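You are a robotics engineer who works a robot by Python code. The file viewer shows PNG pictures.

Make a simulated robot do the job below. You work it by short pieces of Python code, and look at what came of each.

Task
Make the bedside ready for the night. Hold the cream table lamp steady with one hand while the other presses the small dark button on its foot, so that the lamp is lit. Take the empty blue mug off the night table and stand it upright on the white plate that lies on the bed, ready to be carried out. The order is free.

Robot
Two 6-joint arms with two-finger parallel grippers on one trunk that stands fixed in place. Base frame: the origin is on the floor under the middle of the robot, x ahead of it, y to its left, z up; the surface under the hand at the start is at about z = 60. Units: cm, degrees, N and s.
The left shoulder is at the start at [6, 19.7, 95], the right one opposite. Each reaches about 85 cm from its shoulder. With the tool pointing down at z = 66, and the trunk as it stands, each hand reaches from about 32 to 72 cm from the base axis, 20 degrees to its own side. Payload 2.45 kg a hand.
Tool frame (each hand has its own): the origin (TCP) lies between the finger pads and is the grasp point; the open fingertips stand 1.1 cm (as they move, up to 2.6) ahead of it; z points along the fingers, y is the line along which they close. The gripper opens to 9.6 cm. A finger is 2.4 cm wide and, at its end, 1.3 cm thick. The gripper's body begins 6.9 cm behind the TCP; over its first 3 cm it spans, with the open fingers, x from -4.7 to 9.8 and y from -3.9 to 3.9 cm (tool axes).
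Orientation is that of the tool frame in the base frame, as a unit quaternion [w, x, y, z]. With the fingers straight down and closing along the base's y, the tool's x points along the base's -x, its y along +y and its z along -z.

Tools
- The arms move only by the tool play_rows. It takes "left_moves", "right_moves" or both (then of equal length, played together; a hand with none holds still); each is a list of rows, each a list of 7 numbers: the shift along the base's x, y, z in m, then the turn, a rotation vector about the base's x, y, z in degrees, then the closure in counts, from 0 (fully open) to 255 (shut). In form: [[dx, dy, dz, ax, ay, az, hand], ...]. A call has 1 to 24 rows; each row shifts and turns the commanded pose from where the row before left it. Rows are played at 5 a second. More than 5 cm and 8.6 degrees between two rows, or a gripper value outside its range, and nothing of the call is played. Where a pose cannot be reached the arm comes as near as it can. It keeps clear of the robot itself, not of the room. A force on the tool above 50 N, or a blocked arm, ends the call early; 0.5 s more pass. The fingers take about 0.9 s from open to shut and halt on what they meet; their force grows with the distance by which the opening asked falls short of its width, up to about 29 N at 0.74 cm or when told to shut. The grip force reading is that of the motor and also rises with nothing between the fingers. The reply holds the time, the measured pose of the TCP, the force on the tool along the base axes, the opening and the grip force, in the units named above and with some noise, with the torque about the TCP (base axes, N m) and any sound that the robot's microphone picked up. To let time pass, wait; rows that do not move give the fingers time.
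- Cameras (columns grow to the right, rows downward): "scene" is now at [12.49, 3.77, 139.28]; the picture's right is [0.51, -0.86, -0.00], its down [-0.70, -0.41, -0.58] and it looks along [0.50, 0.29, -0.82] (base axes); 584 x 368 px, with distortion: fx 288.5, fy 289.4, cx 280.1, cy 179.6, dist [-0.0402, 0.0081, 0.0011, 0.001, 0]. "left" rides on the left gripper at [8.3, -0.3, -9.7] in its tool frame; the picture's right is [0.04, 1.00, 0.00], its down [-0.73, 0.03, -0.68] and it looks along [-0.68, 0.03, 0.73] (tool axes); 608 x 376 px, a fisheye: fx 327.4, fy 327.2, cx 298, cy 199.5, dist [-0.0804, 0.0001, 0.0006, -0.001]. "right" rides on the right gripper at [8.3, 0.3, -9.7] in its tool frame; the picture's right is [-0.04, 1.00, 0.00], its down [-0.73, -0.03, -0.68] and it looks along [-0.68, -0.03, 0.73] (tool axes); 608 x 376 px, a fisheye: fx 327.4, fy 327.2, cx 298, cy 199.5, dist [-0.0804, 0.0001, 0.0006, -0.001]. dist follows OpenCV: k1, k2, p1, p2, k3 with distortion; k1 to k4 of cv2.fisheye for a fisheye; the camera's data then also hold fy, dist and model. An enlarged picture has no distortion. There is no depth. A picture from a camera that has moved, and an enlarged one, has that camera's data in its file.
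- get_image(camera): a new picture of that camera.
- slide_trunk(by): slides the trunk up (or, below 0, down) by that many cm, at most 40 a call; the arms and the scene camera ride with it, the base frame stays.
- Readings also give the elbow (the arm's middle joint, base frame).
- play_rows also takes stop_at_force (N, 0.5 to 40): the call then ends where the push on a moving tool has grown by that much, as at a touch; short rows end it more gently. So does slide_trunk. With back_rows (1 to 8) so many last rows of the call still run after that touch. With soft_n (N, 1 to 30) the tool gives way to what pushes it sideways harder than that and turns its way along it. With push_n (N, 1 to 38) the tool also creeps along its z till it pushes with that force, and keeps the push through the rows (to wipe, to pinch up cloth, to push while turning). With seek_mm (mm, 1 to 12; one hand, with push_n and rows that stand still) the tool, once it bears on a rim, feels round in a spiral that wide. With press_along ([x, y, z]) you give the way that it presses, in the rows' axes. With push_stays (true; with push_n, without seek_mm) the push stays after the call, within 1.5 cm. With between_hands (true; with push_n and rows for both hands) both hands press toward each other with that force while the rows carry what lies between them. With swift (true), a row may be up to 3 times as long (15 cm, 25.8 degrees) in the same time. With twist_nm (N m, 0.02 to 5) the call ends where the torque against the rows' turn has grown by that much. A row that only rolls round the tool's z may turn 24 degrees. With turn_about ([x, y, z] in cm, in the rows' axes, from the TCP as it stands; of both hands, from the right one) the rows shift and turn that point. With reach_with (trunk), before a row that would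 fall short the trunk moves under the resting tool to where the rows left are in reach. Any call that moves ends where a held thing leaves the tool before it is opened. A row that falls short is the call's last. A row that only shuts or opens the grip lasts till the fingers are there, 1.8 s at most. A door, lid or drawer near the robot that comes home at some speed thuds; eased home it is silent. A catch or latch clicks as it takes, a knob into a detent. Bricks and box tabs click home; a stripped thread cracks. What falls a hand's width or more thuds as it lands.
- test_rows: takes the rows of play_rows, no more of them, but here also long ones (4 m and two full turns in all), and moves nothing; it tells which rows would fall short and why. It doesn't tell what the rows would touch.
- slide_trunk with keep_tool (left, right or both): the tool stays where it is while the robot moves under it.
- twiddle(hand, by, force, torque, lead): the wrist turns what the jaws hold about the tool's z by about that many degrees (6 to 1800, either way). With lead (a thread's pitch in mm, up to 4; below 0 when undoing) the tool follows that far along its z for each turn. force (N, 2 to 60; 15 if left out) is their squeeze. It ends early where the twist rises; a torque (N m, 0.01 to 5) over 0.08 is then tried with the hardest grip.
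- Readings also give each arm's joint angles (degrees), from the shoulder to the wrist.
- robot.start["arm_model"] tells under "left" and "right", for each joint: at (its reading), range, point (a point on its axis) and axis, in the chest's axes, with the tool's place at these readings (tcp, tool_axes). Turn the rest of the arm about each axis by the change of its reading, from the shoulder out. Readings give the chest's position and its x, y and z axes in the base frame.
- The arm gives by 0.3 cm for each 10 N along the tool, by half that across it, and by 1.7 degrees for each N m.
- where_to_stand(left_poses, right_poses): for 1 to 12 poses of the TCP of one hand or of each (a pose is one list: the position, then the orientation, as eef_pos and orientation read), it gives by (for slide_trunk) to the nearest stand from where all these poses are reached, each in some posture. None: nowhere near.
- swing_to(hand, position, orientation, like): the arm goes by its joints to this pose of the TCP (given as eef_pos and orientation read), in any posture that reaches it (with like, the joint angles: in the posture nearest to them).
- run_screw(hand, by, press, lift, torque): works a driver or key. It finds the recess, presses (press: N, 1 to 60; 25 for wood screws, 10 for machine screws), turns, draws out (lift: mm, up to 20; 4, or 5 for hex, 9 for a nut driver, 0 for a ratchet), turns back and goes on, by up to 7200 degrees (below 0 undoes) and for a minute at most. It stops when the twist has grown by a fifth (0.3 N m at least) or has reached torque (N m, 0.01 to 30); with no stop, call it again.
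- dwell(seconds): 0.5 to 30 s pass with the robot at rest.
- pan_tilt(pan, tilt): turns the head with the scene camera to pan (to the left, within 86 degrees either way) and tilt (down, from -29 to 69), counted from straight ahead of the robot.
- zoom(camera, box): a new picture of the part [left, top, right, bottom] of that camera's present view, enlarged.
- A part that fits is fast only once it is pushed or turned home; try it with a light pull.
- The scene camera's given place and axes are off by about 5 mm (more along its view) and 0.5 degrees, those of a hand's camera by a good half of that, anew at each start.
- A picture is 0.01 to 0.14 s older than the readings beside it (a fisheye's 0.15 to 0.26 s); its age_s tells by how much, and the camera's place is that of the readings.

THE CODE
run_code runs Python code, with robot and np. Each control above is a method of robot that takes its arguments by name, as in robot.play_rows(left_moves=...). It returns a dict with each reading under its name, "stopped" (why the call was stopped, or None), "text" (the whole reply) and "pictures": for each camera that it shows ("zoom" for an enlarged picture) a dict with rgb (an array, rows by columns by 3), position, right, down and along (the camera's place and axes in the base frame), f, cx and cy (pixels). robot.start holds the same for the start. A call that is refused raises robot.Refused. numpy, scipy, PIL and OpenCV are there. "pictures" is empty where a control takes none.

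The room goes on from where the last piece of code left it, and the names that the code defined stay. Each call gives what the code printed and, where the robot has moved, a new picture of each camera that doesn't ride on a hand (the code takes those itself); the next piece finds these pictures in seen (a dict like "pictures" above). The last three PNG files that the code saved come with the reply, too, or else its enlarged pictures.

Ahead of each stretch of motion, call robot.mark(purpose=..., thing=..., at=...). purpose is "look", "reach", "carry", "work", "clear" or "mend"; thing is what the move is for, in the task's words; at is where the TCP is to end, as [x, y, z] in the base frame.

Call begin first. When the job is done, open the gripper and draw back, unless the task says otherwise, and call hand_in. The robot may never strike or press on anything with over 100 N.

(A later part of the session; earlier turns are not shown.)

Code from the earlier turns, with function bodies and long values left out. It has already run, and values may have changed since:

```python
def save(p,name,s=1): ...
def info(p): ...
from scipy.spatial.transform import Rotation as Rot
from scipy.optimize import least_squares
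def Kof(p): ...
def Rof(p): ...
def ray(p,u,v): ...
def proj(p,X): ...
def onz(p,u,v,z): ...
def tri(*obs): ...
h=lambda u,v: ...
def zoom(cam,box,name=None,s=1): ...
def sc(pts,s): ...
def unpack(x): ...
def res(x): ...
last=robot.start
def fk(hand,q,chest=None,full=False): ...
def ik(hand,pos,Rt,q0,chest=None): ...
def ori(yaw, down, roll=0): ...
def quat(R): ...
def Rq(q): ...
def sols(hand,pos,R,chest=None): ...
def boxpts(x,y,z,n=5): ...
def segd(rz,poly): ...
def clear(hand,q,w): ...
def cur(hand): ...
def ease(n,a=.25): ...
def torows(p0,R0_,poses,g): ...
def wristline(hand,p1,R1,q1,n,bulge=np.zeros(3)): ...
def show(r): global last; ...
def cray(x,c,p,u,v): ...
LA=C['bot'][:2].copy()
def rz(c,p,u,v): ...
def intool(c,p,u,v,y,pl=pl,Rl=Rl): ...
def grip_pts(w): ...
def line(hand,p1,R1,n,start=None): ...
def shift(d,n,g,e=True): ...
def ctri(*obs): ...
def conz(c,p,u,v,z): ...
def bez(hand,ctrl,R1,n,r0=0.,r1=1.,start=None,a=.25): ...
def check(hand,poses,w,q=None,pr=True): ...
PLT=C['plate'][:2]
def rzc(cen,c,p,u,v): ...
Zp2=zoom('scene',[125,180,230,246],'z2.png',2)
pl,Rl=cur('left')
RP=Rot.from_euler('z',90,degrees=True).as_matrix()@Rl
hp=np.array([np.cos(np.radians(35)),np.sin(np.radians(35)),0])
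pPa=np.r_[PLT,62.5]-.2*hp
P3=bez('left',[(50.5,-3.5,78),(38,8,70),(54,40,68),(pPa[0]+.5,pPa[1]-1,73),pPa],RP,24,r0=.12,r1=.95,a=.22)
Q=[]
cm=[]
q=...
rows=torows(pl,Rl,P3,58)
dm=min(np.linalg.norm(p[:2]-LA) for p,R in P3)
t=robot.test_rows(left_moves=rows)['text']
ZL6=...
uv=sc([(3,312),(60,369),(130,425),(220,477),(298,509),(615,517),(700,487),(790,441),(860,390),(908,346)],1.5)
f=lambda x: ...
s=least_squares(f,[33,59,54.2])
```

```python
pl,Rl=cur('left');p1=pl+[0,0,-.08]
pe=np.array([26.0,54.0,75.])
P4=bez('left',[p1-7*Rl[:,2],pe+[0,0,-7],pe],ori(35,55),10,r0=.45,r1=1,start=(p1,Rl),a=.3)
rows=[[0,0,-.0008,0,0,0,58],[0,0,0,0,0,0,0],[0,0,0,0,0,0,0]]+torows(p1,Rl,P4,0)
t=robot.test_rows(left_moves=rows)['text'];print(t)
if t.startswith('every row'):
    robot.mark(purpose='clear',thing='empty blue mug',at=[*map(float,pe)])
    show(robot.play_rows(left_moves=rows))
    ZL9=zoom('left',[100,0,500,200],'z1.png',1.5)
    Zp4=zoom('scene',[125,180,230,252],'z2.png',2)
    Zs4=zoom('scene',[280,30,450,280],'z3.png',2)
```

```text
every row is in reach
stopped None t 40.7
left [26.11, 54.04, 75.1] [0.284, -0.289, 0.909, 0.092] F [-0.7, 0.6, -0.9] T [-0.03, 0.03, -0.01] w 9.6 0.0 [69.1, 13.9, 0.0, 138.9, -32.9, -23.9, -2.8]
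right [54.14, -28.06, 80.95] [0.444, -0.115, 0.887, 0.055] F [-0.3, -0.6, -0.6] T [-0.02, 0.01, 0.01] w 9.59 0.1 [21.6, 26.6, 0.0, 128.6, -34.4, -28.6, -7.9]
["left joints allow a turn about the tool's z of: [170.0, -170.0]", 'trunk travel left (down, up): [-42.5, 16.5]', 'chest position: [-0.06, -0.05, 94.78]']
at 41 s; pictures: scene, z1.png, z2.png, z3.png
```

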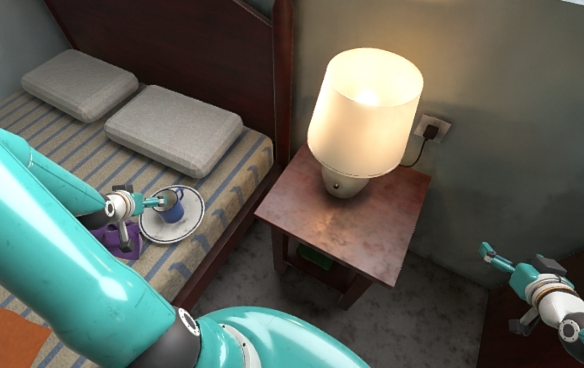

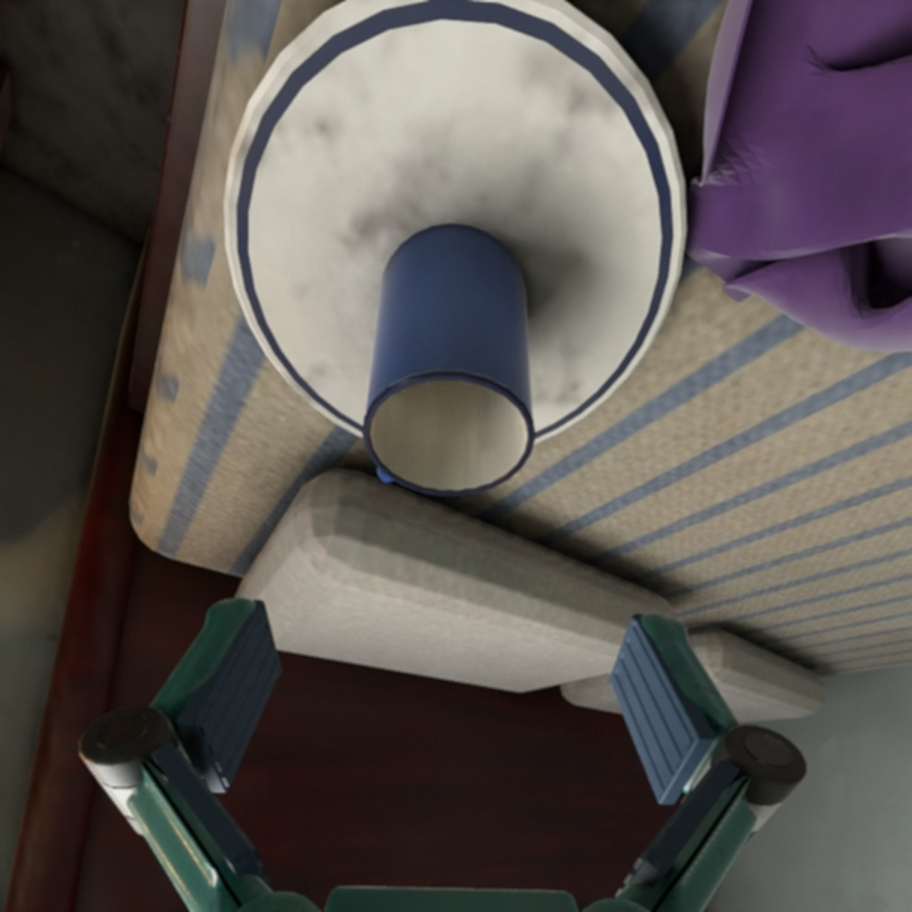

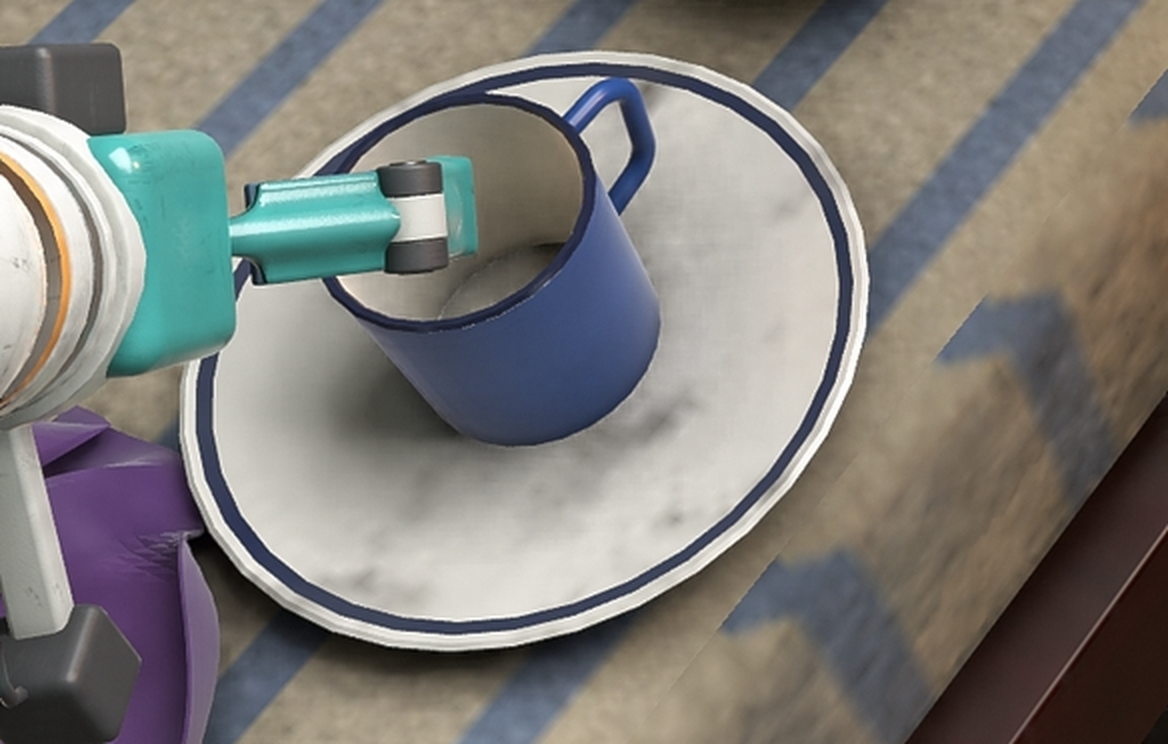

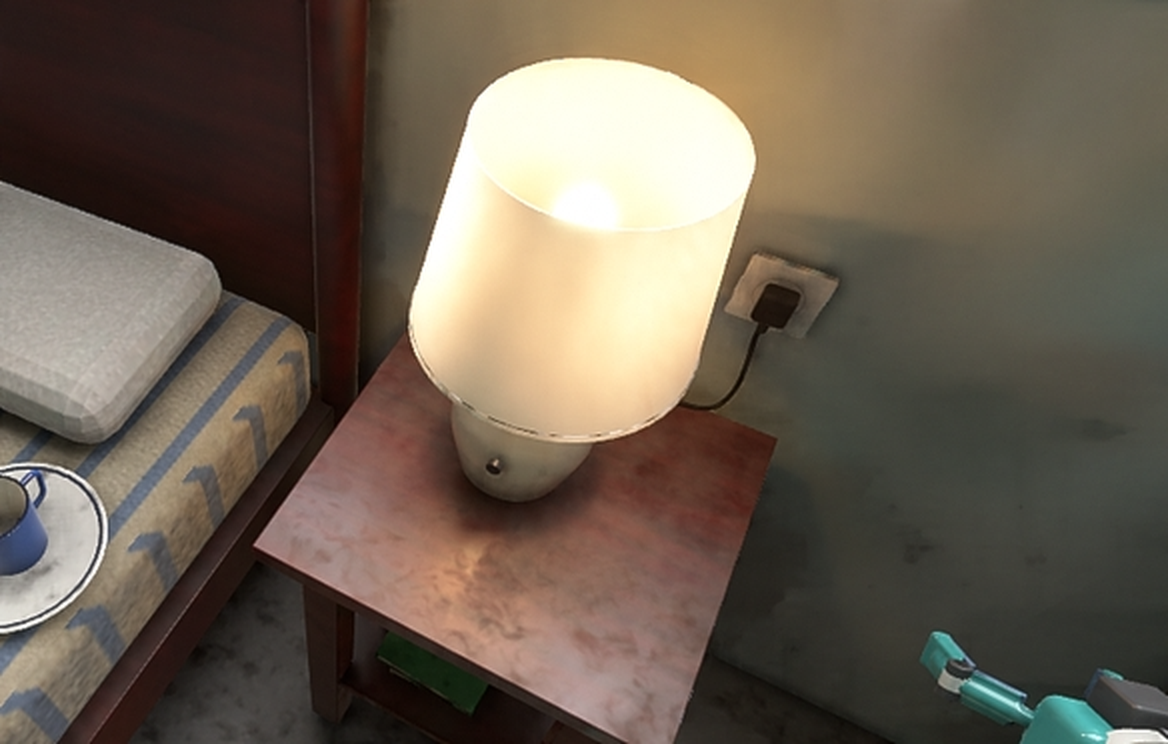

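Request:
hand_in()

```text
Handed in.
```

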